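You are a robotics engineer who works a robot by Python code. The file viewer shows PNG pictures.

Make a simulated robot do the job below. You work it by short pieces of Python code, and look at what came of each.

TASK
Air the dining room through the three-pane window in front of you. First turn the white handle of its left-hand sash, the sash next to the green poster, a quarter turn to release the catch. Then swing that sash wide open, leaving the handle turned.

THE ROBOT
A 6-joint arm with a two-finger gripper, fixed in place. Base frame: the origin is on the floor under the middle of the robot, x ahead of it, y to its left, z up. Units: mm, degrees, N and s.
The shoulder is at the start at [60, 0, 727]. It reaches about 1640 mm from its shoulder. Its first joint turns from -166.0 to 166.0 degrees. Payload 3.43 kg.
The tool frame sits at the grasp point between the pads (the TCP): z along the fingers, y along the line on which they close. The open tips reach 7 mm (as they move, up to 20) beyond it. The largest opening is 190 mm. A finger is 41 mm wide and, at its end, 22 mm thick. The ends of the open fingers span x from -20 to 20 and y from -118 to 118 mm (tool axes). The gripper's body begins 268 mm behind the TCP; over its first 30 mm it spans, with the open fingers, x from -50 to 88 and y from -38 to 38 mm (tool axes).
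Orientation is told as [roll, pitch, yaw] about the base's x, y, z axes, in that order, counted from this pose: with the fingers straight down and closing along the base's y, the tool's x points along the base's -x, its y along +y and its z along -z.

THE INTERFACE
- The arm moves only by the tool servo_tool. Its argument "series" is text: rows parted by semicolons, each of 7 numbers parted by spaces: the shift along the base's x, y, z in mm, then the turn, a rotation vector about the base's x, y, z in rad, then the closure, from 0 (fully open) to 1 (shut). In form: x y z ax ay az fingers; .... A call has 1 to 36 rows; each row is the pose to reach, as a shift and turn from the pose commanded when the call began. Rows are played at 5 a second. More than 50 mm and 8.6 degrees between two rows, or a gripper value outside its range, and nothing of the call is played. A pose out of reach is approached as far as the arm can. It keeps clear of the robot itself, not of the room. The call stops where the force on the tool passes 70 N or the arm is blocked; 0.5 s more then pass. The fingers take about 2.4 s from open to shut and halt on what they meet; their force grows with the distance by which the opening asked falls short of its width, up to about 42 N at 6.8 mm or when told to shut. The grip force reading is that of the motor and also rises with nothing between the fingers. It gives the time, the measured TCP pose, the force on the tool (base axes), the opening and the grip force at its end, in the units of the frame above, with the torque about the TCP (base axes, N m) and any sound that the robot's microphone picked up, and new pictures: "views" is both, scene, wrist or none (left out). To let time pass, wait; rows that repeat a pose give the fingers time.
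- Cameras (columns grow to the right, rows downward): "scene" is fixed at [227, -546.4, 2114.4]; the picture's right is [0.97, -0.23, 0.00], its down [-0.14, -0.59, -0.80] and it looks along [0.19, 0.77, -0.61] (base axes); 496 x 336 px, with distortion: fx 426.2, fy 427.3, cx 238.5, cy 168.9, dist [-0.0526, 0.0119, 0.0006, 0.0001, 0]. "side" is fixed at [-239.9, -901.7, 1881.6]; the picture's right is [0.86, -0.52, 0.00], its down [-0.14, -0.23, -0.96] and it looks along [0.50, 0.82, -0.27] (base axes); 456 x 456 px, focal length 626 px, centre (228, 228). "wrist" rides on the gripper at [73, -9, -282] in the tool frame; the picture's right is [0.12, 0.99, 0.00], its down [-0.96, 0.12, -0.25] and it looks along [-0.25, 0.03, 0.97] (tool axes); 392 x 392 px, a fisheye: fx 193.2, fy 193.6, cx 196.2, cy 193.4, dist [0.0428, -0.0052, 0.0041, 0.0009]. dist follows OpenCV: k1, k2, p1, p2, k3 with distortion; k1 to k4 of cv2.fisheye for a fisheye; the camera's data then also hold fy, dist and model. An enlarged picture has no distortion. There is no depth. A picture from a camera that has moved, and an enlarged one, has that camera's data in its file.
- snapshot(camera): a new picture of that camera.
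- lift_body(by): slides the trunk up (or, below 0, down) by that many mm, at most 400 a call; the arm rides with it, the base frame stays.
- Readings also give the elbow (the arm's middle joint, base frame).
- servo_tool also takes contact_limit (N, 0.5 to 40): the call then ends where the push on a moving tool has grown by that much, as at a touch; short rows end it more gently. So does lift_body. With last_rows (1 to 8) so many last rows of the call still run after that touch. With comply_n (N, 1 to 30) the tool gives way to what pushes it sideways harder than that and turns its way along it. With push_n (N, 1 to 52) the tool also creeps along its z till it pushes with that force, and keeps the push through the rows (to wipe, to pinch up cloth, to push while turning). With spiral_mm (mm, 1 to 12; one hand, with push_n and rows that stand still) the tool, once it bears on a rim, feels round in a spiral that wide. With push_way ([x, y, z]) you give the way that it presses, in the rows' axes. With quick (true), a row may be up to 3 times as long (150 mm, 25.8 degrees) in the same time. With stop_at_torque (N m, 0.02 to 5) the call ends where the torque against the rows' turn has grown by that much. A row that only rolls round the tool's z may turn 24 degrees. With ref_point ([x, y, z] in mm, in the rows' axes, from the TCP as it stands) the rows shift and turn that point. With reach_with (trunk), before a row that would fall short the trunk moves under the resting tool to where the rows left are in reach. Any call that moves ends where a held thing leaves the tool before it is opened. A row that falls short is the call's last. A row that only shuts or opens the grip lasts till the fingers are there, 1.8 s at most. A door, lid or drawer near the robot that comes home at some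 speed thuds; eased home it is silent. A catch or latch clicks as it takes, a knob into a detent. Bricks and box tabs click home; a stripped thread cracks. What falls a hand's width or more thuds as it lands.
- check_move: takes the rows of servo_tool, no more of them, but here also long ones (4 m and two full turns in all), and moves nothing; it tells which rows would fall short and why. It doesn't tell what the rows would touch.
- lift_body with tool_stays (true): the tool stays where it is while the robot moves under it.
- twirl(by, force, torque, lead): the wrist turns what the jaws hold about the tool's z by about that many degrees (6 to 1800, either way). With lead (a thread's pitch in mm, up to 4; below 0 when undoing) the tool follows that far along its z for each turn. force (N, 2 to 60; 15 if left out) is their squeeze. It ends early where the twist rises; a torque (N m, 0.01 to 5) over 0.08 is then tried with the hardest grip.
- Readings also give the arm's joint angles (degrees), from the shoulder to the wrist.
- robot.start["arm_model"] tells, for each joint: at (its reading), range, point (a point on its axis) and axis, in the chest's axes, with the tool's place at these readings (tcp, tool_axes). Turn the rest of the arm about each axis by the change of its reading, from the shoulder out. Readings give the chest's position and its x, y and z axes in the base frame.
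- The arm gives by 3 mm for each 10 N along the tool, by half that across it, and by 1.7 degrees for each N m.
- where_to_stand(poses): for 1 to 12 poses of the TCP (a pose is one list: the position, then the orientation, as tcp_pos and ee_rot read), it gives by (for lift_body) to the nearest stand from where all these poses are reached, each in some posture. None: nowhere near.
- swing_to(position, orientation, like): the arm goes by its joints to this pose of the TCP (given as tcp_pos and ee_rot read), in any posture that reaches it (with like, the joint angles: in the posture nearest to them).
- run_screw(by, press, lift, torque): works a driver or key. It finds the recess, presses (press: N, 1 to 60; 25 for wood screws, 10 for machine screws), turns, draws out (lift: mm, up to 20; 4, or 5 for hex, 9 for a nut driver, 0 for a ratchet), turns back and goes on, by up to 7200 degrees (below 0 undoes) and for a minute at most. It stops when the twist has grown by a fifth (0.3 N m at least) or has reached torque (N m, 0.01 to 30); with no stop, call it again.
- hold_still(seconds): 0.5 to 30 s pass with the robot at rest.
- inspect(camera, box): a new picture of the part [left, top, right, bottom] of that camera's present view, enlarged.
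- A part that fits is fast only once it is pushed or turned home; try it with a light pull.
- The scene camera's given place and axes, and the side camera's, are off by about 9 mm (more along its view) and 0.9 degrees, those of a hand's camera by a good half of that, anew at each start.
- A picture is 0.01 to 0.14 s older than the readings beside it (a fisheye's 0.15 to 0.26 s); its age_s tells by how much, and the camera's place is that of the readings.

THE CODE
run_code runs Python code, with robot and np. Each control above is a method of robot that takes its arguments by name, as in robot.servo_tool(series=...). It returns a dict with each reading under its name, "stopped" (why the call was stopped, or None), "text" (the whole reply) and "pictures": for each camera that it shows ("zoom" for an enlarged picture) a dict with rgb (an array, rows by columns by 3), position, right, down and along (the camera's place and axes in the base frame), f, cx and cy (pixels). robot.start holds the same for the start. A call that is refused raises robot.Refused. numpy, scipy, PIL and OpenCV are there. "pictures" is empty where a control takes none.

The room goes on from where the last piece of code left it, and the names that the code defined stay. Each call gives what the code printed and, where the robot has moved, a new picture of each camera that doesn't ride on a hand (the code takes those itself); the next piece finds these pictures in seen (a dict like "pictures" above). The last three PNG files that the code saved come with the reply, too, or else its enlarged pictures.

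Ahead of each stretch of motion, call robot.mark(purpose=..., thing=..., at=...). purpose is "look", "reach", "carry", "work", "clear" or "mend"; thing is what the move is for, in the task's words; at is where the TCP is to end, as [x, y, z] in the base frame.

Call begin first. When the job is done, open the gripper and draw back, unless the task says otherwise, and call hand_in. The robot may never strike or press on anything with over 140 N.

Request:
begin()

```text
The code runs in /workdir/runs/start0.
time: 0.0
tcp_pos: [550.1, 41.5, 1225.1]
ee_rot: [0.1, 0.0, 0.0]
wrist_force: [0.1, -0.1, -0.2]
wrist_torque: [0.02, 0.02, 0.01]
gripper_width: 189.9
grasp_force: 0.2
joint angles: [-4.8, -2.4, 0.0, 74.4, 0.0, 108.0, 4.8]
elbow: [80.2, 1.2, 1436.5]
trunk travel left (down, up): [-102.0, 138.0]
chest position: [-0.9, -0.3, 726.9]
chest axes: [[1.0, 0.0, 0.0], [0.0, 1.0, -0.0001], [0.0, 0.0001, 1.0]]
at 0 s; pictures: scene, side
```

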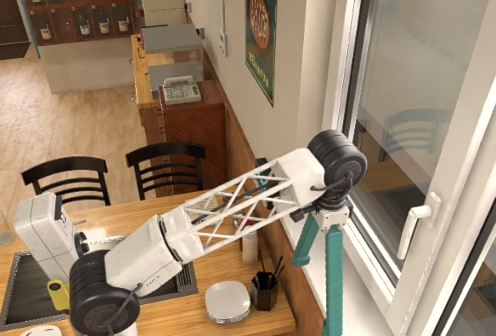

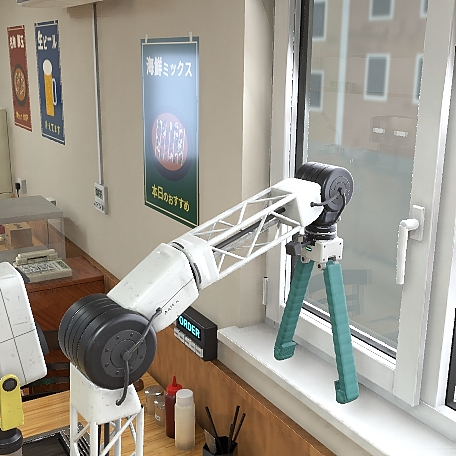

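```python
import json
print(robot.start.keys())
print(robot.start['arm_model'])
for k,v in robot.start['pictures'].items():
    print(k,{a:b for a,b in v.items() if a!='rgb'})
from PIL import Image
z1=robot.inspect(camera='scene',box=[376,170,466,280])
z2=robot.inspect(camera='side',box=[366,190,456,300])
w=robot.snapshot(camera='wrist')
for n,z in (('z1',z1),('z2',z2),('w',w)):
    for k,v in z['pictures'].items():
        print(k,v['rgb'].shape,{a:b for a,b in v.items() if a!='rgb'})
        Image.fromarray(v['rgb']).save(n+'.png')
```

```text
dict_keys(['stopped', 'text', 'time', 'tcp_pos', 'ee_rot', 'wrist_force', 'wrist_torque', 'gripper_width', 'grasp_force', 'joint angles', 'elbow', 'trunk travel left (down, up)', 'chest position', 'chest axes', 'pictures', 'arm_model'])
{'at': [-4.82, -2.37, 0.0, 74.37, 0.0, 107.99, 4.82], 'range': [[-164.0, 164.0], [-84.0, 118.0], [0.0, 0.0], [2.0, 147.0], [-164.0, 164.0], [-115.0, 115.0], [-172.0, 172.0]], 'point': [[60.0, 0.0, -214.3], [60.0, 0.0, 0.1], [51.2, -0.8, 212.2], [78.2, 1.4, 709.1], [218.9, 13.3, 805.0], [549.2, 41.2, 912.6], [549.2, 41.2, 842.6]], 'axis': [[0.0, 0.0001, -1.0], [-0.0841, 0.9965, 0.0001], [0.0, 0.0, 0.0], [-0.0841, 0.9965, 0.0001], [0.9477, 0.0799, 0.309], [-0.084, 0.9965, 0.0], [0.0001, 0.0, -1.0]], 'slides': [False, False, False, False, False, False, False], 'tcp': [549.2, 41.2, 497.6], 'tool_axes': [[-1.0, 0.0, -0.0001], [0.0, 1.0, 0.0], [0.0001, 0.0, -1.0]]}
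scene {'position': array([ 227. , -546.4, 2114.4]), 'right': array([ 0.9725, -0.233 ,  0.    ]), 'down': array([-0.1411, -0.5886, -0.796 ]), 'along': array([ 0.1855,  0.7741, -0.6053]), 'f': 426.2, 'cx': 238.5, 'cy': 168.9, 'fy': 427.3, 'dist': array([-0.0526,  0.0119,  0.0006,  0.0001,  0.    ]), 'model': 'radial', 'age_s': 0.118}
wrist {'position': array([ 476.7,   31.3, 1506.3]), 'right': array([-1.186e-01,  9.930e-01,  3.000e-04]), 'down': array([0.9622, 0.1148, 0.247 ]), 'along': array([ 0.2453,  0.0296, -0.969 ]), 'f': 193.2, 'cx': 196.2, 'cy': 193.4, 'fy': 193.6, 'dist': array([ 0.0428, -0.0052,  0.0041,  0.0009]), 'model': 'fisheye', 'age_s': 0.189}
side {'position': array([-239.9, -901.7, 1881.6]), 'right': array([ 0.856, -0.517,  0.   ]), 'down': array([-0.1394, -0.2308, -0.963 ]), 'along': array([ 0.4978,  0.8243, -0.2696]), 'f': 626.4, 'cx': 228.0, 'cy': 228.0, 'age_s': 0.064}
zoom (331, 496, 3) {'position': array([ 227. , -546.4, 2114.4]), 'right': array([ 0.9725, -0.233 ,  0.    ]), 'down': array([-0.1411, -0.5886, -0.796 ]), 'along': array([ 0.1855,  0.7741, -0.6053]), 'f': 1262.3, 'cx': -292.9, 'cy': -3.1, 'age_s': 0.118}
zoom (456, 456, 3) {'position': array([-239.9, -901.7, 1881.6]), 'right': array([ 0.856, -0.517,  0.   ]), 'down': array([-0.1394, -0.2308, -0.963 ]), 'along': array([ 0.4978,  0.8243, -0.2696]), 'f': 2596.8, 'cx': -489.2, 'cy': 157.5, 'age_s': 0.064}
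wrist (392, 392, 3) {'position': array([ 476.7,   31.3, 1506.3]), 'right': array([-1.186e-01,  9.930e-01,  3.000e-04]), 'down': array([0.9622, 0.1148, 0.247 ]), 'along': array([ 0.2453,  0.0296, -0.969 ]), 'f': 193.2, 'cx': 196.2, 'cy': 193.4, 'fy': 193.6, 'dist': array([ 0.0428, -0.0052,  0.0041,  0.0009]), 'model': 'fisheye', 'age_s': 0.189}
at 0 s; pictures: z1.png, z2.png, w.png
```

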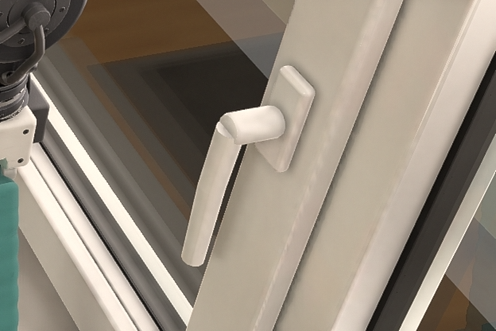

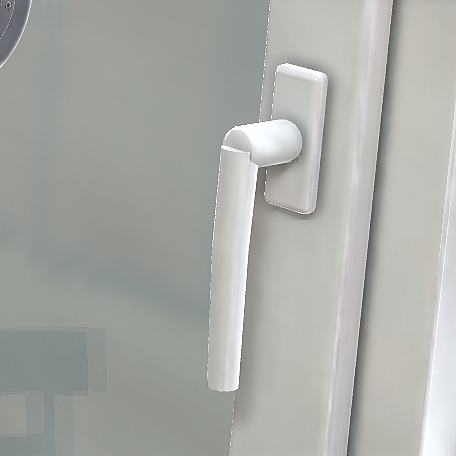

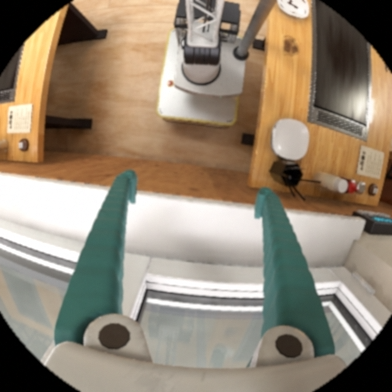

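```python
import cv2
def ray(c,u,v):
    m=c.get('model')
    K=np.array([[c['f'],0,c['cx']],[0,c.get('fy',c['f']),c['cy']],[0,0,1.]])
    p=np.array([[[u,v]]],float)
    if m=='radial': x,y=cv2.undistortPoints(p,K,np.array(c['dist']))[0,0]
    elif m=='fisheye': x,y=cv2.fisheye.undistortPoints(p,K,np.array(c['dist']))[0,0]
    else: x,y=(u-c['cx'])/c['f'],(v-c['cy'])/c['f']
    d=x*np.array(c['right'])+y*np.array(c['down'])+np.array(c['along'])
    return np.array(c['position'],float),d/np.linalg.norm(d)
def tri(rs):
    A=np.zeros((3,3));b=np.zeros(3)
    for o,d in rs:
        M=np.eye(3)-np.outer(d,d);A+=M;b+=M@o
    p=np.linalg.solve(A,b)
    return p.round(1),[round(float(np.linalg.norm(np.cross(p-o,d))),1) for o,d in rs]
def proj(c,P):
    P=np.atleast_2d(P)-np.array(c['position'])
    Q=np.stack([P@np.array(c['right']),P@np.array(c['down']),P@np.array(c['along'])],1)
    m=c.get('model')
    K=np.array([[c['f'],0,c['cx']],[0,c.get('fy',c['f']),c['cy']],[0,0,1.]])
    if m=='radial': return cv2.projectPoints(Q,np.zeros(3),np.zeros(3),K,np.array(c['dist']))[0][:,0]
    if m=='fisheye': return cv2.fisheye.projectPoints(Q[None],np.zeros(3),np.zeros(3),K,np.array(c['dist']))[0][0]
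    return (Q[:,:2]/Q[:,2:])*c['f']+[c['cx'],c['cy']]
def onplane(r,ax,val):
    o,d=r; return (o+d*(val-o[ax])/d[ax]).round(1)
Z1=z1['pictures']['zoom'];Z2=z2['pictures']['zoom']
for n,a,b in [('tip',(193,262),(223,387)),('hub front',(226,127),(237,143)),('plate top front',(298,79),(299,71)),('plate bottom right',(283,171),(310,213)),('plate top right',(311,92),(322,76))]:
    print(n,tri([ray(Z1,*a),ray(Z2,*b)]))
a=robot.inspect(camera='side',box=[200,226,430,456])['pictures']['zoom']
b=robot.inspect(camera='side',box=[226,0,456,230])['pictures']['zoom']
c=robot.inspect(camera='scene',box=[248,0,496,168])['pictures']['zoom']
Z3,Z4,Z5=a,b,c
for n,v in (('a',a),('b',b),('c',c)):
    Image.fromarray(v['rgb']).resize((v['rgb'].shape[1]*2,v['rgb'].shape[0]*2),Image.LANCZOS).save(n+'.png')
```

```text
tip (array([ 703.8,  -38.1, 1417.5]), [2.8, 2.8])
hub front (array([ 699.5,  -34.9, 1545.2]), [0.1, 0.1])
plate top front (array([ 745.1,  -30.7, 1574.8]), [1.1, 1.1])
plate bottom right (array([ 746.3,  -44.8, 1504.4]), [1.4, 1.4])
plate top right (array([ 745.5,  -44.7, 1575.2]), [0.7, 0.7])
at 0 s; pictures: a.png, b.png, c.png
```

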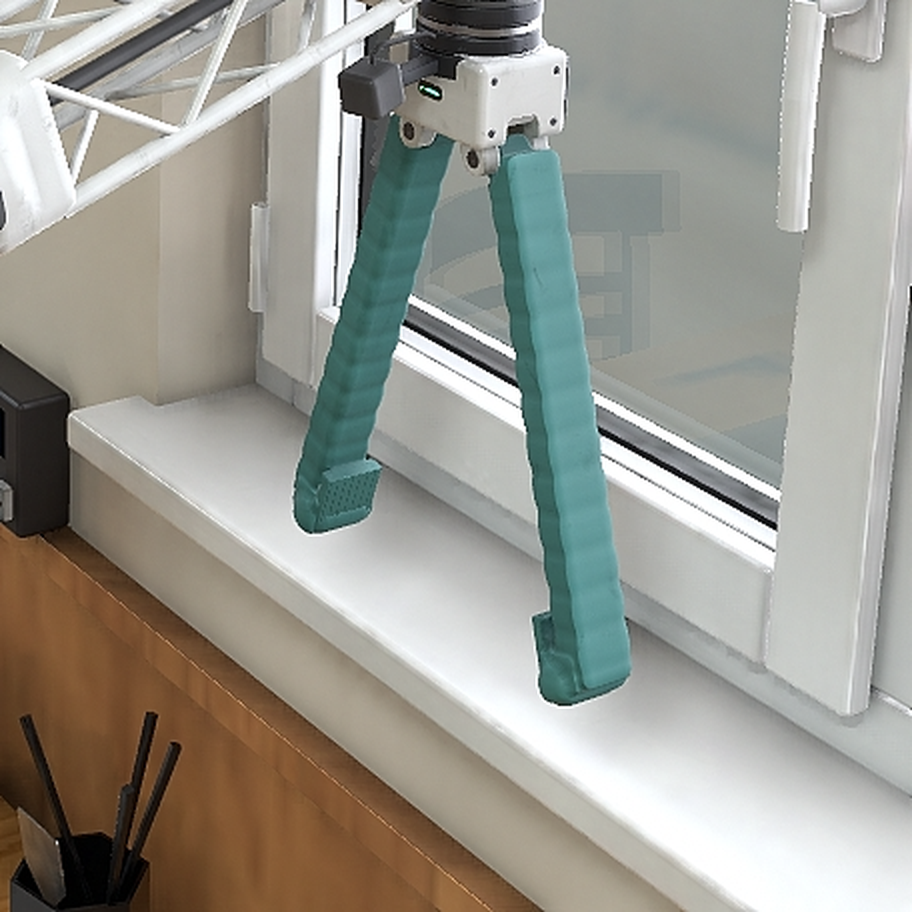

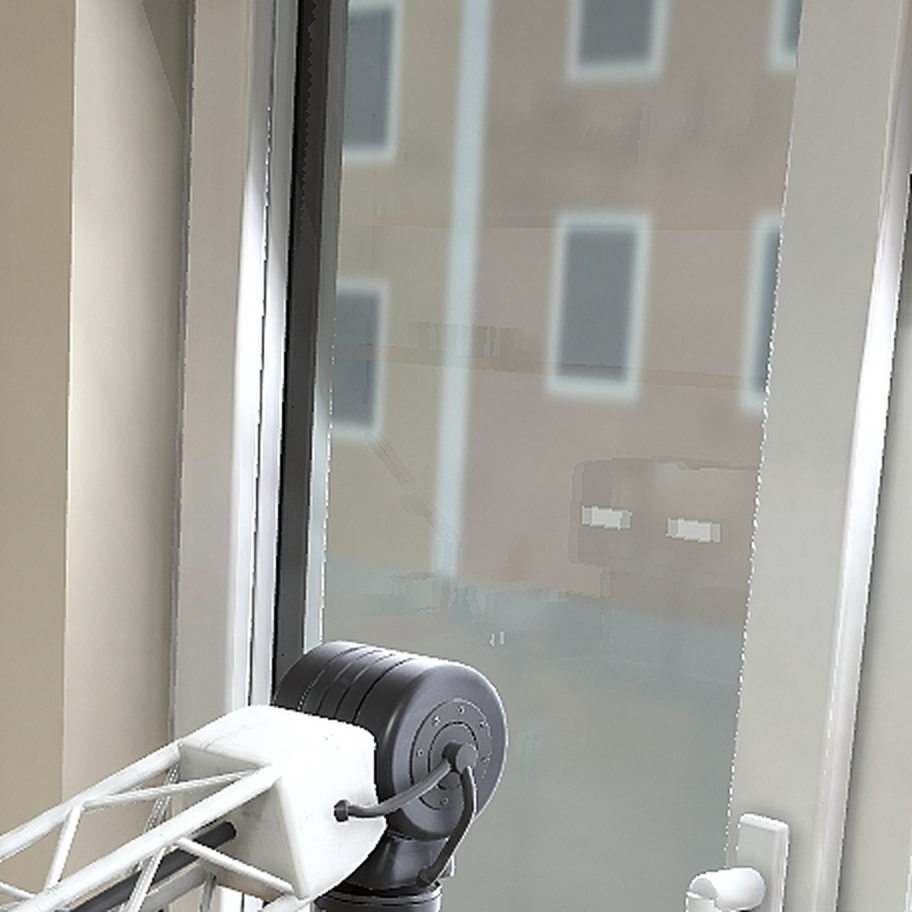

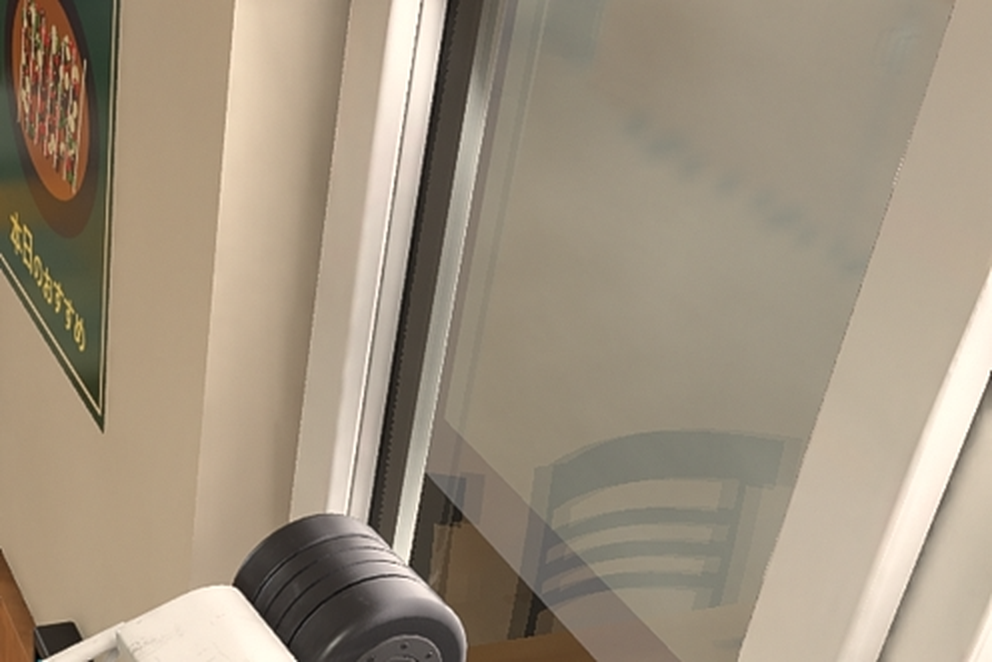

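```python
S=robot.start['pictures']
for k in S:
    Image.fromarray(S[k]['rgb']).resize((S[k]['rgb'].shape[1]*3,S[k]['rgb'].shape[0]*3),Image.LANCZOS).save(k+'.png')
for x in (735,745,755):
    print('hinge',onplane(ray(Z3,259/2,205/2),0,x),onplane(ray(Z3,258/2,310/2),0,x))
print('sash corners',onplane(ray(Z3,264/2,358/2),0,755),onplane(ray(Z3,842/2,715/2),0,755))
# vertical edges: intersect in plan
def plan(r1,r2):
    A=np.array([r1[1][:2],-r2[1][:2]]).T
    t=np.linalg.solve(A,r2[0][:2]-r1[0][:2]); return (r1[0]+t[0]*r1[1]).round(1),(r2[0]+t[1]*r2[1]).round(1)
print('sash left edge',plan(ray(Z4,184/2,300/2),ray(Z5,322/2,250/2)))
print('wall corner',plan(ray(Z4,69/2,400/2),ray(Z5,212/2,300/2)))
```

```text
hinge [ 735.   503.7 1254.4] [ 735.   502.7 1172.3]
hinge [ 745.   518.1 1247.9] [ 745.   517.1 1165.1]
hinge [ 755.   532.5 1241.5] [ 755.   531.5 1157.8]
sash corners [ 755.   522.5 1122.1] [ 755.   -51.9 1119.8]
sash left edge (array([ 739.7,  493.7, 1823. ]), array([ 739.7,  493.7, 1633.4]))
wall corner (array([ 673.6,  531.6, 1757.7]), array([ 673.6,  531.6, 1584.5]))
at 0 s; pictures: scene.png, wrist.png, side.png
```

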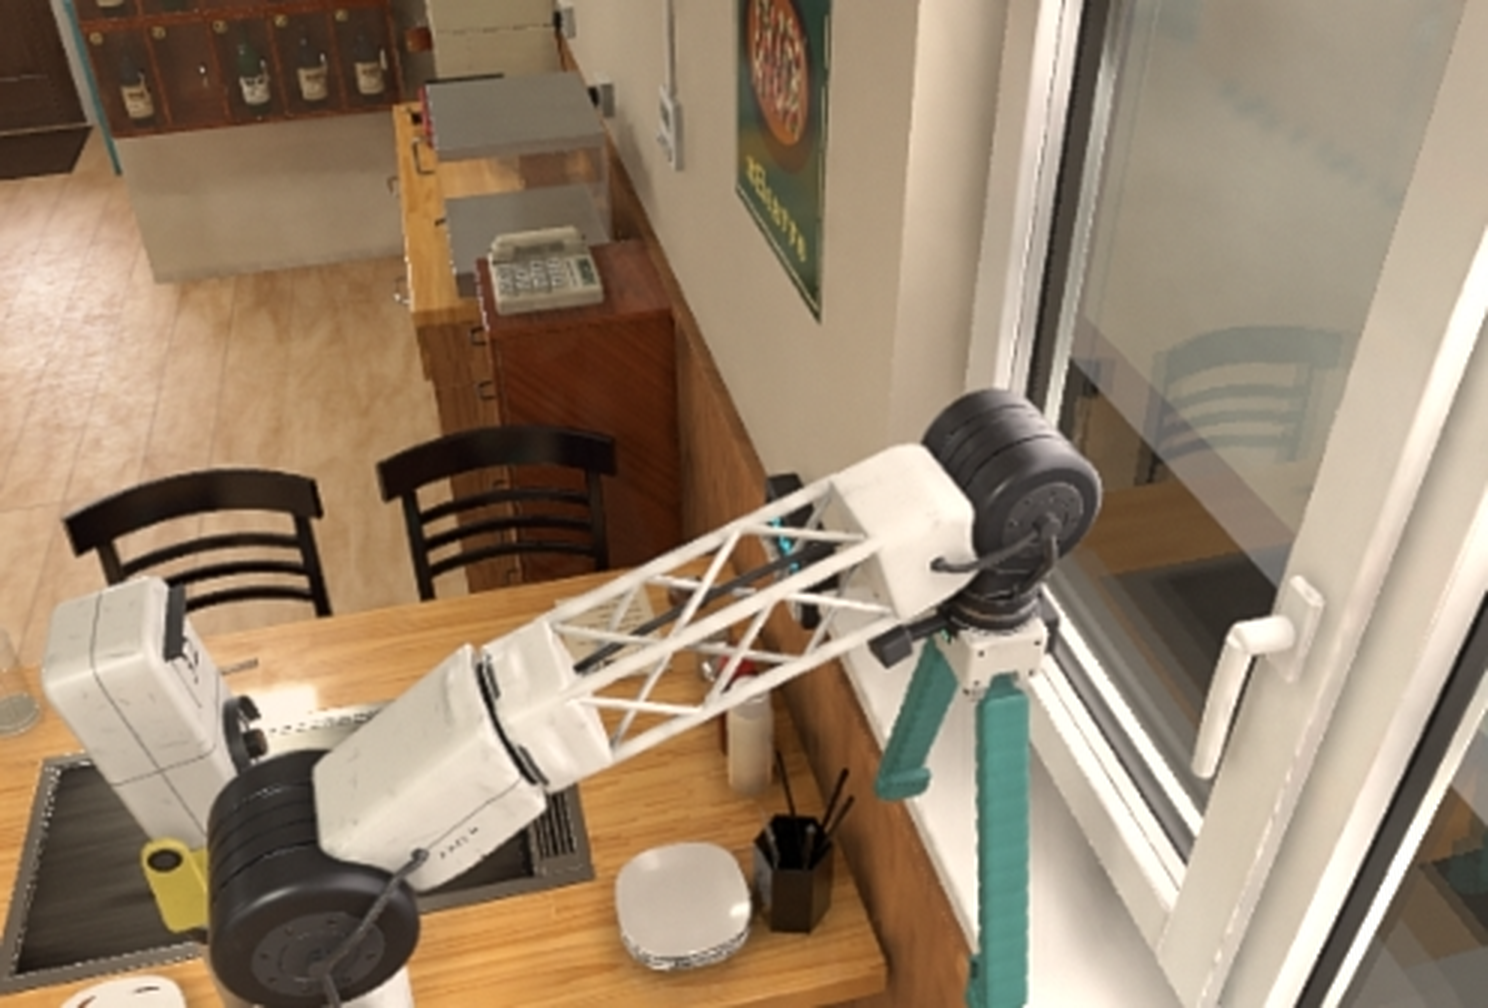

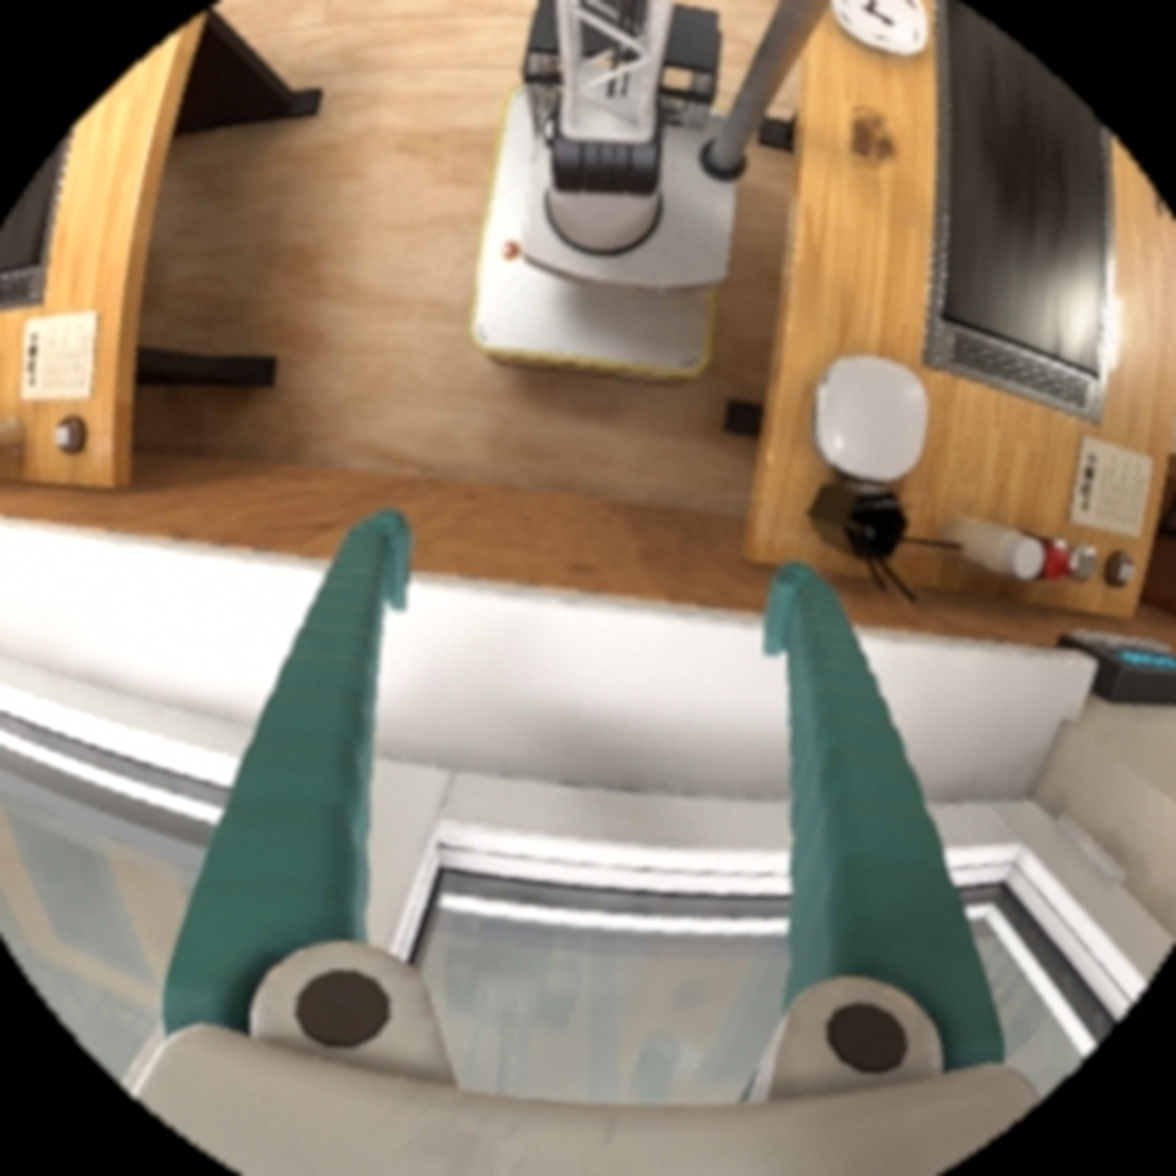

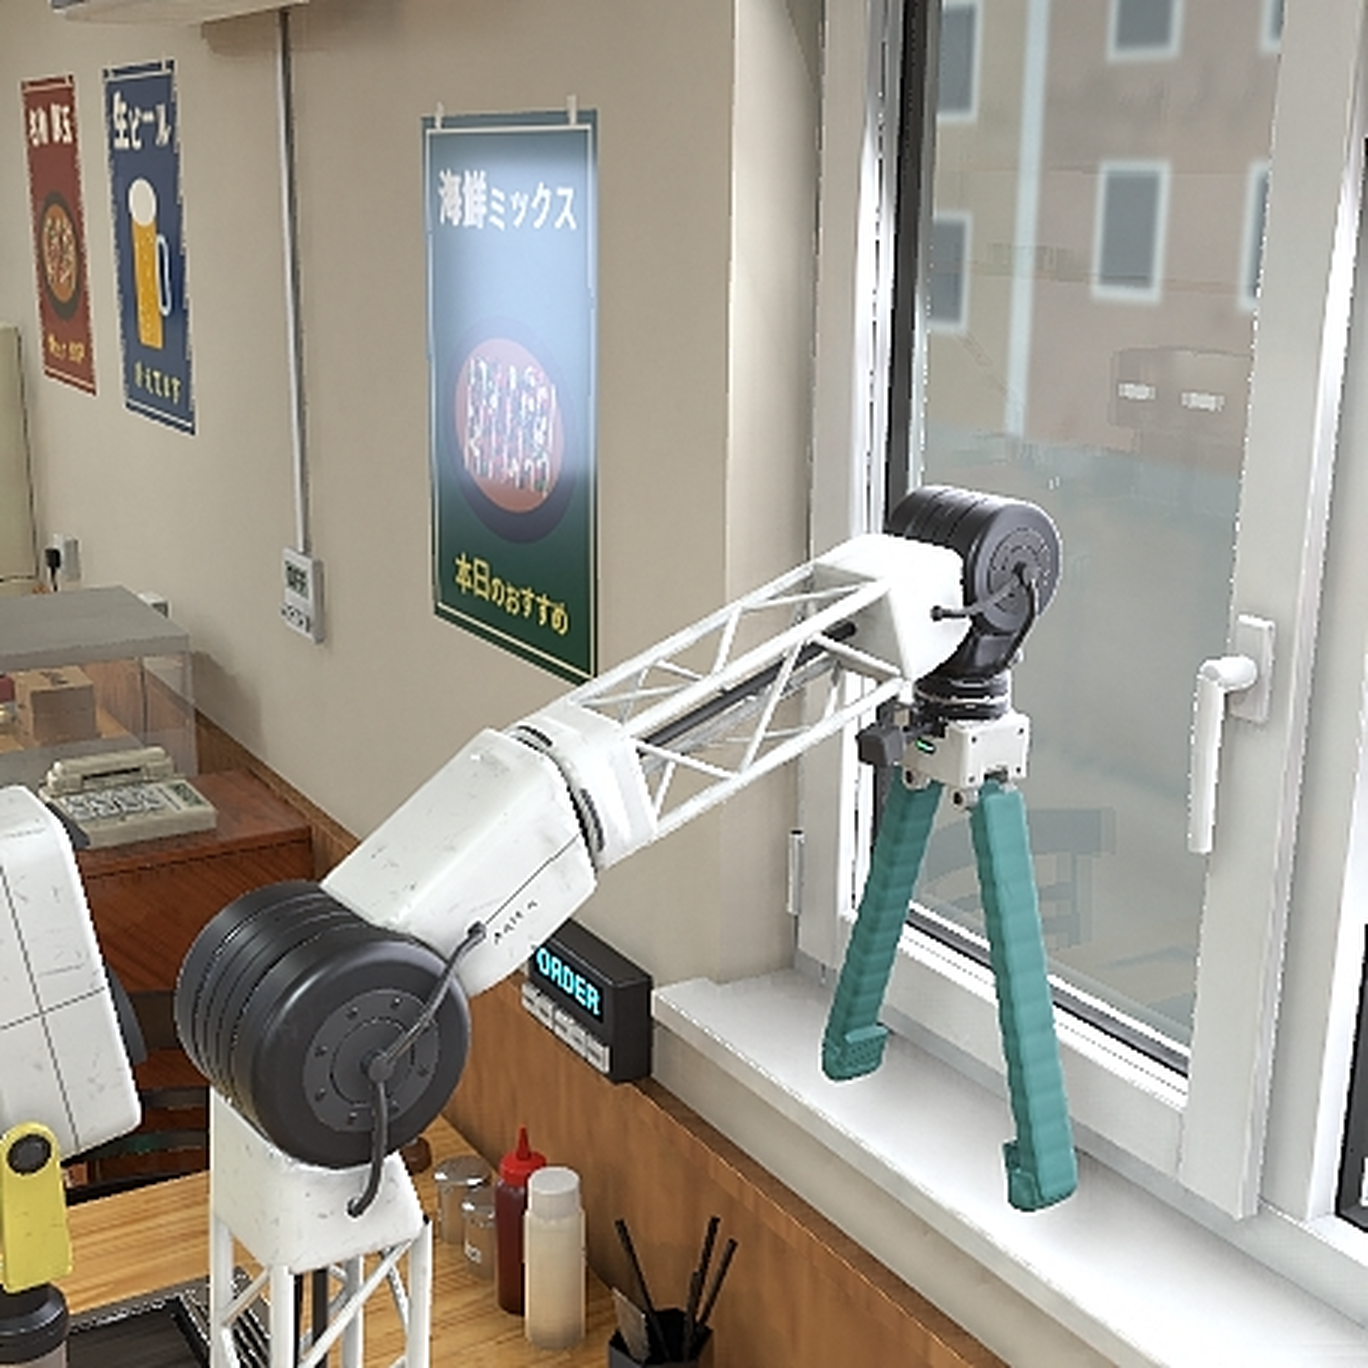

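```python
from scipy.spatial.transform import Rotation as Rot
from scipy.optimize import least_squares
sc,sd,wr=S['scene'],S['side'],S['wrist']
print('bracket',tri([ray(sc,163/3,858/3),ray(sd,30/3,1150/3)]))
print('head top front near',tri([ray(sc,160/3,660/3),ray(sd,65/3,835/3)]))
print('elbow cap',tri([ray(sc,322/3,958/3),ray(sd,378/3,1060/3)]))
print('wrist cap',tri([ray(sc,1045/3,522/3),ray(sd,1020/3,570/3)]))
print('hinge top',tri([ray(wr,1122/3,876/3),ray(Z3,259/2,205/2)]),'bottom',tri([ray(wr,1062/3,820/3),ray(Z3,258/2,310/2)]))
print('inner corner right',tri([ray(wr,440/3,825/3),ray(Z3,768/2,570/2),ray(sc,1168/3,912/3)]))
print('inner corner left',tri([ray(wr,1022/3,845/3),ray(Z3,318/2,312/2)]))
print('bottom joint right',tri([ray(wr,452/3,770/3),ray(Z3,765/2,665/2)]))
print('sill corner',tri([ray(wr,1092/3,655/3),ray(Z3,72/2,412/2)]))
print('wall corner',tri([ray(wr,1062/3,718/3),ray(Z3,158/2,405/2)]))
AM=robot.start['arm_model']
q0=np.array(AM['at']);PT=np.array(AM['point']);AX=np.array(AM['axis']);RNG=np.array(AM['range'])
R0=np.array(AM['tool_axes']).T
def fk(q,h=726.9):
    R=np.eye(3);t=np.zeros(3);pts=[]
    for i in range(7):
        pts.append(R@PT[i]+t)
        if i==2: continue
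        Ri=Rot.from_rotvec(AX[i]/np.linalg.norm(AX[i])*np.radians(q[i]-q0[i])).as_matrix()
        t=t+R@(PT[i]-Ri@PT[i]);R=R@Ri
    c=np.array([0,0,h])
    return R@np.array(AM['tcp'])+t+c,R@R0,np.array(pts)+c
idx=[0,1,3,4,5,6]
def ik(p,R,qi,h=726.9):
    def f(x):
        q=np.zeros(7);q[idx]=x
        a,b,_=fk(q,h)
        return np.r_[a-p,300*Rot.from_matrix(b@R.T).as_rotvec(),1e-3*(x-qi[idx])]
    s=least_squares(f,np.clip(qi[idx],RNG[idx,0]+.01,RNG[idx,1]-.01),bounds=(RNG[idx,0],RNG[idx,1]))
    q=np.zeros(7);q[idx]=s.x
    return q,np.linalg.norm(s.fun[:6])
RD=np.diag([-1.,1,-1])
def E(ax,d): return Rot.from_euler(ax,d,degrees=True).as_matrix()
hub=np.array([706,-35,1542.]);hinge=np.array([745,515,0.])
def pose(a,b,turn,th,r=70,back=0):
    R=E('z',-b)@E('y',-90+a)@RD
    p=np.array([0,0,-r])-back*R[:,2]
    p=hub+E('x',turn)@p;R=E('x',turn)@R
    return hinge+E('z',-th)@(p-hinge),E('z',-th)@R
np.set_printoptions(suppress=True,precision=1,linewidth=160)
for a_,b_,h in [(0,0,727),(0,0,860),(-15,0,860),(15,0,800)]:
    print(a_,b_,h);q=np.array([0,-30,0,90,0,20,0.])
    for t,th,bk in [(0,0,100),(0,0,0),(45,0,0),(90,0,0)]+[(90,x,0) for x in range(10,91,10)]:
        p,R=pose(a_,b_,t,th,back=bk);q,e=ik(p,R,q,h);P=fk(q,h)[2]
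        print(t,th,q,round(e,1),'elb',P[3],'wr',P[5])
```

```text
bracket (array([ -50.8,  154.3, 1309.3]), [6.4, 6.4])
head top front near (array([  -8.7,  175.8, 1492.7]), [7.3, 7.3])
elbow cap (array([  92.7,  -43.4, 1418.2]), [4.1, 4.1])
wrist cap (array([ 577. ,   22.3, 1619.9]), [0.2, 0.2])
hinge top (array([ 750.2,  527.8, 1245.6]), [2.0, 2.0]) bottom (array([ 738.5,  507.8, 1169.8]), [0.1, 0.1])
inner corner right (array([ 723.1,  -28.2, 1215.6]), [6.8, 10.3, 13.1])
inner corner left (array([ 745.3,  440.6, 1190.4]), [0.9, 0.9])
bottom joint right (array([ 710.4,  -36.6, 1159.3]), [3.2, 3.2])
sill corner (array([ 591.9,  529.1, 1113.5]), [0.9, 0.9])
wall corner (array([ 662.7,  526.2, 1104.2]), [0.3, 0.3])
0 0 727
0 0 [ 15.  -34.5   0.  114.6  57.4  17.8 -56.1] 0.0 elb [-288.9   93.1 1337.5] wr [ 191.  -35. 1472.]
0 0 [  8.6 -26.5   0.  111.7  61.1   9.9 -60.7] 0.0 elb [-209.9   40.8 1381.7] wr [ 291.  -35. 1472.]
45 0 [ -3.6 -26.3   0.  109.3 -27.2   7.9  71.9] 0.0 elb [-210.7  -17.2 1382.4] wr [ 291.    14.5 1492.5]
90 0 [ -8.6 -25.1   0.  103.  -35.9  14.8 125. ] 0.0 elb [-194.5  -38.8 1388. ] wr [ 291.   35. 1542.]
90 10 [-38.1 -28.    0.  104.3 -78.   49.6 161.8] 0.0 elb [-168.2 -179.3 1374.3] wr [ 214.5  121.1 1542. ]
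90 20 [-66.8 -24.7   0.  102.8 -89.3  86.8 168.1] 0.0 elb [ -39.7 -232.5 1389.7] wr [ 154.2  219.2 1542. ]
90 30 [-81.  -17.6   0.   98.7 -93.4 110.7 170.5] 0.0 elb [  33.7 -166.5 1416. ] wr [ 111.8  326.3 1542. ]
90 40 [-82.7 -12.8   0.   96.  -94.7 115.  171.8] 66.0 elb [  46.  -110.2 1427.6] wr [ 109.7  388.9 1535.7]
90 50 [-84.   -8.9   0.   93.3 -95.8 115.  172. ] 146.5 elb [  53.5  -62.  1433.6] wr [ 106.6  440.6 1530.5]
90 60 [-85.9  -4.    0.   89.  -97.3 115.  171.1] 217.5 elb [  59.9   -1.8 1436.3] wr [  95.8  503.3 1528.1]
90 70 [ -87.6    2.2    0.    82.4 -100.   115.   168.3] 278.0 elb [  63.1   74.9 1432.4] wr [  84.   580.2 1527.9]
90 80 [ -87.8   12.4    0.    67.7 -108.1  115.   157.6] 326.9 elb [  67.5  198.5 1407.9] wr [  86.4  694.8 1542.9]
90 90 [ -78.9   51.6    0.     2.  -161.6  115.   104.7] 186.1 elb [ 172.2  572.9 1129.8] wr [ 246.   949.7 1472.5]
0 0 860
0 0 [ 14.9 -36.1   0.  130.1 -75.6 -15.4  75.1] 0.0 elb [-306.2   97.2 1459.6] wr [ 191.  -35. 1472.]
0 0 [  8.6 -27.    0.  126.8 -41.7 -13.   41. ] 0.0 elb [-216.3   41.6 1512. ] wr [ 291.  -35. 1472.]
45 0 [ -3.6 -27.3   0.  124.6  26.3  -8.1  19. ] 0.0 elb [-222.3  -17.8 1510.5] wr [ 291.    14.5 1492.5]
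90 0 [ -8.6 -27.1   0.  119.   77.4  -8.8  12.7] 0.0 elb [-216.9  -42.1 1511.7] wr [ 291.   35. 1542.]
90 10 [-38.1 -30.3   0.  120.4  89.9 -48.1   0.1] 0.0 elb [-188.8 -195.1 1495. ] wr [ 214.5  121.1 1542. ]
90 20 [-66.7 -26.7   0.  118.8  89.9 -86.7   2.2] 0.0 elb [ -48.7 -252.9 1513.7] wr [ 154.2  219.2 1542. ]
90 30 [ -81.   -18.9    0.   114.5   92.2 -110.9    6. ] 0.0 elb [  31.1 -182.  1545. ] wr [ 111.8  326.3 1542. ]
90 40 [ -82.6  -13.6    0.   110.2   94.5 -115.     7.9] 66.0 elb [  44.5 -119.7 1559. ] wr [ 110.8  390.5 1548. ]
90 50 [ -83.8   -9.3    0.   105.8   96.9 -115.     9.4] 145.7 elb [  52.8  -67.4 1566.1] wr [ 107.9  444.1 1555.3]
90 60 [ -85.9   -4.4    0.   100.8   99.4 -115.    11.3] 215.9 elb [  59.5   -7.5 1569.3] wr [  96.   505.8 1560.2]
90 70 [ -87.9    1.     0.    94.9  101.6 -115.    13.3] 276.6 elb [  62.3   59.7 1566.8] wr [  81.2  574.  1561.9]
90 80 [ -89.     6.8    0.    88.1  102.5 -115.    14.4] 330.0 elb [  62.2  131.5 1557. ] wr [  70.7  646.  1560.8]
90 90 [ -89.2   13.1    0.    80.2  101.1 -115.    13.1] 378.1 elb [  62.9  207.1 1538.4] wr [  69.9  721.4 1556.1]
-15 0 860
0 0 [ 13.2 -32.7   0.  144.1 -20.7 -38.6  20. ] 0.0 elb [-272.8   78.1 1481.5] wr [ 208.5  -35.  1338.7]
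0 0 [  8.1 -23.7   0.  137.4 -12.4 -39.5  11.7] 0.0 elb [-178.2   33.8 1527.3] wr [ 305.1  -35.  1364.6]
45 0 [-20.2 -23.7   0.  131.4  49.6 -41.6  -1.6] 0.0 elb [-166.4  -83.6 1527. ] wr [ 305.1   90.4 1416.6]
90 0 [-30.1 -22.9   0.  116.9  86.  -45.3   5.7] 0.0 elb [-139.7 -116.1 1530.7] wr [ 305.1  142.4 1542. ]
90 10 [-50.2 -22.1   0.  116.5  88.8 -75.2   4.5] 0.0 elb [ -82.3 -170.9 1533.6] wr [ 247.1  224.4 1542. ]
90 20 [ -65.4  -17.5    0.   113.6   91.1 -100.4    6.2] 0.0 elb [  -9.8 -152.7 1549.2] wr [ 204.2  315.3 1542. ]
90 30 [ -72.8  -12.1    0.   109.4   93.9 -115.     8.3] 22.1 elb [  29.9  -97.7 1561.9] wr [ 181.5  393.8 1544.2]
90 40 [ -74.5  -10.     0.   106.7   96.  -115.     8.9] 114.0 elb [  39.7  -73.7 1565.2] wr [ 176.7  422.2 1552.7]
90 50 [ -77.1   -6.9    0.   103.2   98.7 -115.    10.6] 198.5 elb [  51.7  -36.5 1568.3] wr [ 166.4  465.1 1559.3]
90 60 [ -80.2   -2.7    0.    98.7  102.  -115.    13.5] 273.3 elb [  62.4   13.7 1569.2] wr [ 149.7  520.8 1563.5]
90 70 [ -83.1    2.2    0.    93.2  105.6 -115.    17.2] 338.1 elb [  68.9   73.5 1565.5] wr [ 130.6  584.4 1565.5]
90 80 [ -85.1    7.4    0.    86.6  108.8 -115.    21.2] 394.5 elb [  71.9  137.8 1555.7] wr [ 116.1  650.5 1567.1]
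90 90 [ -85.8   12.8    0.    79.2  111.3 -115.    25. ] 445.4 elb [  74.7  202.3 1539.7] wr [ 111.8  714.8 1569.4]
15 0 800
0 0 [ 13.2 -31.6   0.  106.7  24.2  32.6 -24.2] 0.0 elb [-261.6   75.6 1427.7] wr [ 208.6  -35.  1605.3]
0 0 [  8.1 -24.8   0.  106.9  19.4  24.2 -19.9] 0.0 elb [-191.    35.7 1462.5] wr [ 305.2  -35.  1579.4]
45 0 [ 14.1 -24.6   0.  108.1  55.6  30.  -10.5] 0.0 elb [-183.5   60.9 1463.4] wr [ 305.2  -61.5 1568.5]
90 0 [ 16.5 -24.7   0.  111.2  84.2  31.6   6.8] 0.0 elb [-182.5   71.5 1462.7] wr [ 305.2  -72.4 1542. ]
90 10 [ -4.9 -33.3   0.  114.6   0.5   8.7  89.5] 0.0 elb [-287.7  -30.1 1417.5] wr [ 209.8   12.9 1542. ]
90 20 [-58.1 -34.7   0.  115.  -85.1  63.5 169.2] 0.0 elb [-131.9 -308.7 1409.1] wr [ 130.8  113.4 1542. ]
90 30 [-87.6 -27.4   0.  111.1 -90.4 102.1 172. ] 12.0 elb [  48.3 -283.5 1450.1] wr [  69.2  220.2 1554. ]
90 40 [-92.9 -18.7   0.  104.8 -90.1 115.  172. ] 39.1 elb [  69.2 -181.9 1485.5] wr [  43.7  325.4 1567.8]
90 50 [-91.7 -12.8   0.  100.1 -89.6 115.  172. ] 105.4 elb [  63.3 -109.9 1500.8] wr [  48.4  399.6 1571.9]
90 60 [-92.1  -6.8   0.   95.1 -89.6 115.  172. ] 168.6 elb [  61.4  -37.2 1508.4] wr [  42.7  473.2 1571.5]
90 70 [-92.7  -0.4   0.   89.2 -90.3 115.  172. ] 223.6 elb [  58.    42.  1508.1] wr [  33.6  552.6 1567. ]
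90 80 [-92.8   6.6   0.   82.  -91.9 115.  172. ] 270.8 elb [  53.8  128.5 1497.6] wr [  29.1  638.9 1557.9]
90 90 [-91.9  14.4   0.   73.  -94.9 115.  172. ] 311.8 elb [  52.6  222.2 1473.6] wr [  35.7  731.7 1544. ]
at 0 s; pictures: none, as the robot has not moved
```

```python
def Rof(r): return Rot.from_euler('xyz',r['ee_rot'],degrees=True).as_matrix()@RD
cmd=[np.array(robot.start['tcp_pos'],float),Rof(robot.start)]
def rows(ps,base=None):
    p0,Rb=base or cmd
    return '; '.join(' '.join(['%.2f'%v for v in p-p0]+['%.5f'%v for v in Rot.from_matrix(R@Rb.T).as_rotvec()]+['%.3f'%g]) for p,R,g in ps)
def steps(ps):
    pr=[(cmd[0],cmd[1],0)]+ps
    return max(np.linalg.norm(a[0]-b[0]) for a,b in zip(pr,pr[1:])),max(np.degrees(Rot.from_matrix(a[1]@b[1].T).magnitude()) for a,b in zip(pr,pr[1:]))
def go(ps,**k):
    global last
    last=robot.servo_tool(series=rows(ps),**k)
    print(last['text'])
    if last['stopped'] or 'comply_n' in k: cmd[:]=[np.array(last['tcp_pos'],float),Rof(last)]
    else: cmd[:]=[ps[-1][0].copy(),ps[-1][1].copy()]
    return last
sm=lambda s:s*s*(3-2*s)
pre=np.array([590,-48,1465.])
P1=[]
N=22
for i in range(1,N+1):
    s=sm(i/N)
    p=cmd[0]+(pre-cmd[0])*s
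    yaw=np.degrees(np.arctan2(p[1],p[0]-60))
    R=E('z',yaw)@E('y',-105*s)@RD@E('z',4.84*(1-s))
    P1.append((p,R,0.63*min(1,i/(N-4))))
print(steps(P1))
q=q0.copy()
for p,R,g in P1:
    q,e=ik(p,R,q);print(p,q,round(e,1),fk(q)[2][3])
print(robot.check_move(series=rows(P1))['text'])
hub=np.array([685,-57,1560.]);hinge=np.array([725,490,0.])
T=[(*pose(-15,0,t,th),1) for t,th in [(0,0),(15,0),(30,0),(45,0),(60,0),(75,0),(90,0),(90,5),(90,10),(90,15),(90,20),(90,25),(90,28)]]
for p,R,g in T:
    q,e=ik(p,R,q);print(p,q,round(e,1),fk(q)[2][3])
print(robot.check_move(series=rows(P1+T))['text'])
```

```text
(np.float64(17.62005825635393), np.float64(7.161601209899127))
[ 550.3   41.  1226.5] [ -4.8  -2.6   0.   74.3   0.  107.6   4.8] 0.0 [  75.6    1.2 1436.1]
[ 551.    39.4 1230.7] [ -4.6  -3.5   0.   74.8   0.  106.2   4.7] 0.0 [  64.7    0.2 1436.2]
[ 552.1   37.  1237.3] [ -4.3  -4.9   0.   75.6  -0.  104.    4.6] 0.0 [  47.2   -1.1 1436.1]
[ 553.6   33.7 1246. ] [ -3.9  -6.8   0.   76.7  -0.  100.9   4.4] 0.0 [  23.8   -2.6 1435.3]
[ 555.3   29.7 1256.6] [-3.4 -9.1  0.  78.3 -0.  97.   4.2] 0.0 [  -4.8   -4.  1433.3]
[ 557.4   25.2 1268.9] [ -2.9 -11.8   0.   80.3  -0.   92.3   4. ] 0.0 [ -37.7   -5.1 1429.5]
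[ 559.6   20.1 1282.5] [ -2.3 -14.7   0.   82.9  -0.   86.7   3.7] 0.0 [ -73.9   -5.6 1423.4]
[ 562.1   14.6 1297.2] [ -1.7 -17.9   0.   85.9  -0.   80.4   3.4] 0.0 [-112.2   -5.2 1415. ]
[ 564.7    8.8 1312.7] [ -1.  -21.1   0.   89.4  -0.   73.4   3.1] 0.0 [-150.9   -3.9 1404.1]
[ 567.3    2.8 1328.7] [ -0.3 -24.4   0.   93.2  -0.   65.8   2.8] 0.0 [-188.7   -1.6 1391.2]
[ 570.    -3.2 1345. ] [  0.3 -27.4   0.   97.3  -0.   57.6   2.4] 0.0 [-224.     1.6 1376.9]
[ 572.8   -9.3 1361.4] [  1.  -30.3   0.  101.6  -0.   49.    2.1] 0.0 [-255.5    5.5 1362.2]
[ 575.4  -15.3 1377.4] [  1.7 -32.7   0.  105.9  -0.   40.1   1.8] 0.0 [-282.     9.8 1348.2]
[ 578.   -21.1 1392.9] [  2.3 -34.7   0.  110.1  -0.1  31.1   1.5] 0.0 [-303.    14.4 1336.1]
[ 580.5  -26.6 1407.6] [  2.9 -36.1   0.  114.   -0.1  22.2   1.2] 0.0 [-318.    19.  1326.8]
[ 582.7  -31.7 1421.2] [  3.4 -37.    0.  117.6  -0.1  13.6   1. ] 0.0 [-327.3   23.1 1320.7]
[ 584.8  -36.2 1433.5] [  3.9 -37.4   0.  120.7  -0.3   5.5   0.9] 0.0 [-331.4   26.7 1317.9]
[ 586.5  -40.2 1444.1] [  4.3 -37.4   0.  123.3   0.8  -1.7  -0.4] 0.0 [-331.4   29.6 1317.7]
[ 588.   -43.5 1452.8] [  4.7 -37.2   0.  125.4   0.2  -7.9   0.1] 0.0 [-328.7   31.7 1319.4]
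[ 589.1  -45.9 1459.4] [  4.9 -36.9   0.  126.9   0.1 -12.6   0. ] 0.0 [-325.    33.1 1321.7]
[ 589.8  -47.5 1463.6] [  5.1 -36.6   0.  127.7   0.1 -15.5  -0. ] 0.0 [-321.9   33.9 1323.6]
[ 590.  -48. 1465.] [  5.2 -36.5   0.  128.    0.1 -16.6  -0.1] 0.0 [-320.7   34.2 1324.4]
every row is in reach
[ 685.  -57. 1490.] [ 14.2 -27.4   0.  122.1 -35.4 -24.2  36.7] 0.0 [-214.7   69.6 1377.2]
[ 685.   -38.9 1492.4] [  2.8 -28.    0.  121.7   3.6 -18.2  11.8] 0.0 [-229.7   14.1 1374.2]
[ 685.   -22.  1499.4] [ -8.  -27.7   0.  119.6  46.  -21.5 -16.7] 0.0 [-224.5  -40.4 1375.4]
[ 685.    -7.5 1510.5] [-17.  -26.9   0.  116.1  69.5 -29.2 -26.3] 0.0 [-205.2  -81.1 1379.8]
[ 685.     3.6 1525. ] [-23.3 -25.6   0.  111.4  83.3 -36.3 -26.3] 0.0 [-181.8 -104.4 1385.5]
[ 685.    10.6 1541.9] [-27.  -24.3   0.  105.8  93.8 -41.5 -23. ] 0.0 [-161.  -112.9 1391.4]
[ 685.   13. 1560.] [-28.2 -23.1   0.   99.9 103.6 -44.8 -18.9] 0.0 [-145.7 -110.7 1396.7]
[ 643.6   18.3 1560. ] [-39.6 -23.3   0.  100.   97.7 -60.5 -15.3] 0.0 [-122.1 -150.8 1395.7]
[ 602.8   27.2 1560. ] [-50.6 -22.5   0.   99.6  93.3 -75.9 -13.3] 0.0 [ -83.9 -175.  1399.1]
[ 562.9   39.6 1560. ] [-59.8 -20.7   0.   98.6  90.  -89.9 -12.1] 0.0 [ -43.  -177.6 1405.9]
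[ 524.3   55.4 1560. ] [ -67.   -18.1    0.    97.    87.6 -101.8  -11.4] 0.0 [  -8.2 -161.1 1414.3]
[ 487.2   74.6 1560. ] [ -72.2  -15.     0.    94.9   85.9 -111.9  -11. ] 0.0 [  18.1 -131.1 1422.8]
[ 465.7   87.6 1560. ] [ -73.7  -13.7    0.    94.1   85.1 -115.   -10.8] 12.0 [  26.1 -116.4 1425.8]
would fall short: row 35 (row 35: joint 5 at its end (1 is at the shoulder); short by 10.0 mm and 1.0 degrees; another posture of the arm reaches the last pose; with reach_with the robot looks for a place from which the rows are in reach)
at 0 s; pictures: scene, side
```

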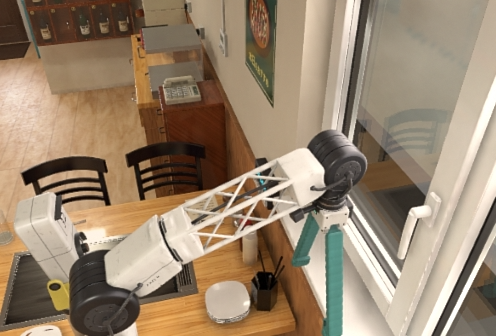

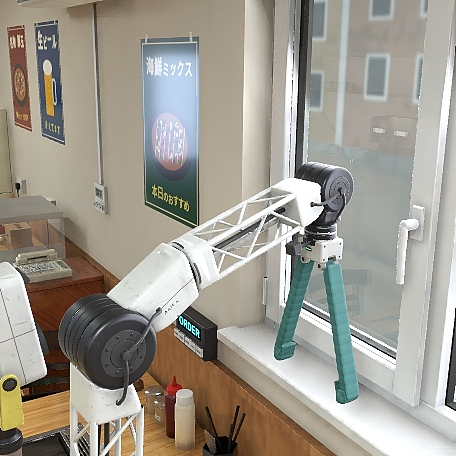

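```python
robot.mark(purpose='reach',thing='white handle of the left-hand sash',at=[590,-48,1465])
r=go(P1,views='wrist')
W1=r['pictures']['wrist']
def save(n,v,k=2): Image.fromarray(v['rgb']).resize((v['rgb'].shape[1]*k,v['rgb'].shape[0]*k),Image.LANCZOS).save(n+'.png')
save('w1',W1,3)
```

```text
time: 4.8
tcp_pos: [589.7, -48.4, 1464.5]
ee_rot: [-179.7, -75.0, 174.6]
wrist_force: [-0.7, -1.1, 0.8]
wrist_torque: [-0.03, -0.03, 0.04]
gripper_width: 70.3
grasp_force: 0.0
joint angles: [5.1, -36.6, 0.0, 128.1, 0.0, -16.5, -0.1]
elbow: [-320.1, 34.5, 1323.2]
joints allow a turn about the tool's z of: [180.0, -180.0]
trunk travel left (down, up): [-102.0, 138.0]
chest position: [-1.0, -0.4, 726.9]
chest axes: [[1.0, 0.0, 0.0001], [0.0, 1.0, 0.0001], [-0.0001, -0.0001, 1.0]]
at 5 s; pictures: scene, side, w1.png
```

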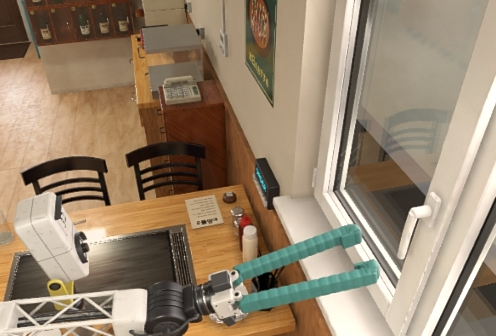

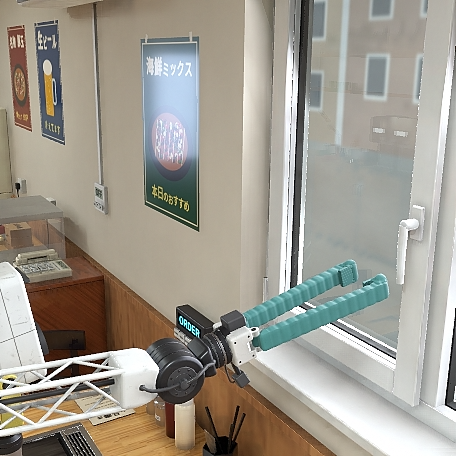

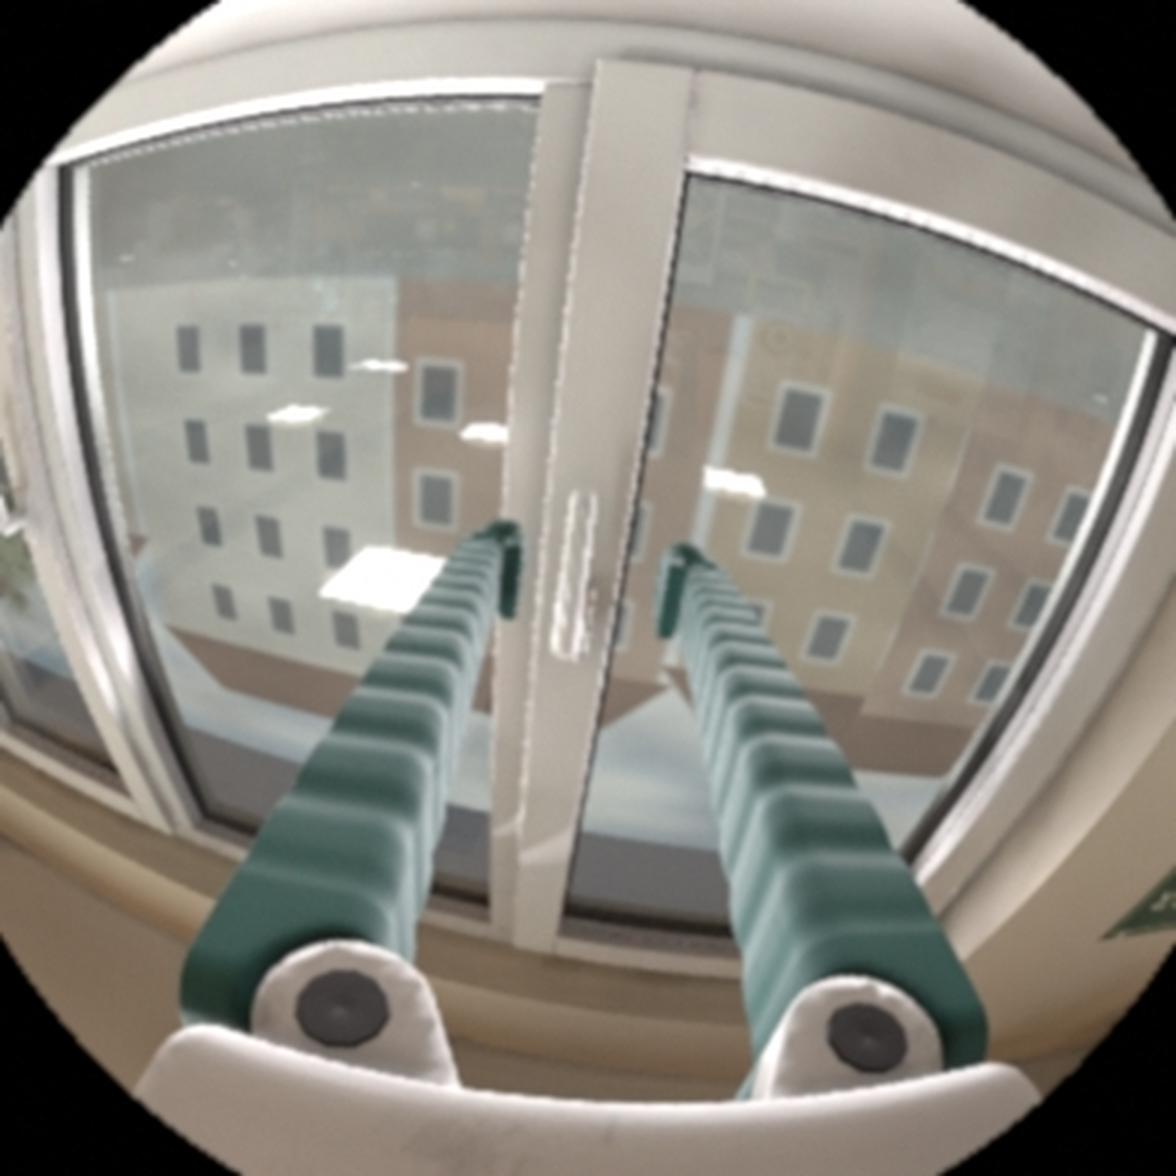

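```python
A1=robot.inspect(camera='wrist',box=[155,152,235,232])['pictures']['zoom']
A2=robot.inspect(camera='side',box=[325,198,435,308])['pictures']['zoom']
A3=robot.inspect(camera='scene',box=[315,185,465,290])['pictures']['zoom']
for n,v in (('a1',A1),('a2',A2),('a3',A3)):
    save(n,v,2 if n!='a1' else 2)
    p=np.array(r['tcp_pos']);R=Rof(r)
    print(n,v['rgb'].shape,v['f'],(proj(v,[p,p+35*R[:,1],p-35*R[:,1]])*2).round(0).tolist())
```

```text
a1 (392, 392, 3) 922.3 [[401.0, 417.0], [620.0, 442.0], [181.0, 391.0]]
a2 (456, 456, 3) 2596.8 [[333.0, 625.0], [242.0, 581.0], [428.0, 671.0]]
a3 (331, 496, 3) 1319.8 [[283.0, 440.0], [244.0, 360.0], [324.0, 526.0]]
at 5 s; pictures: a1.png, a2.png, a3.png
```

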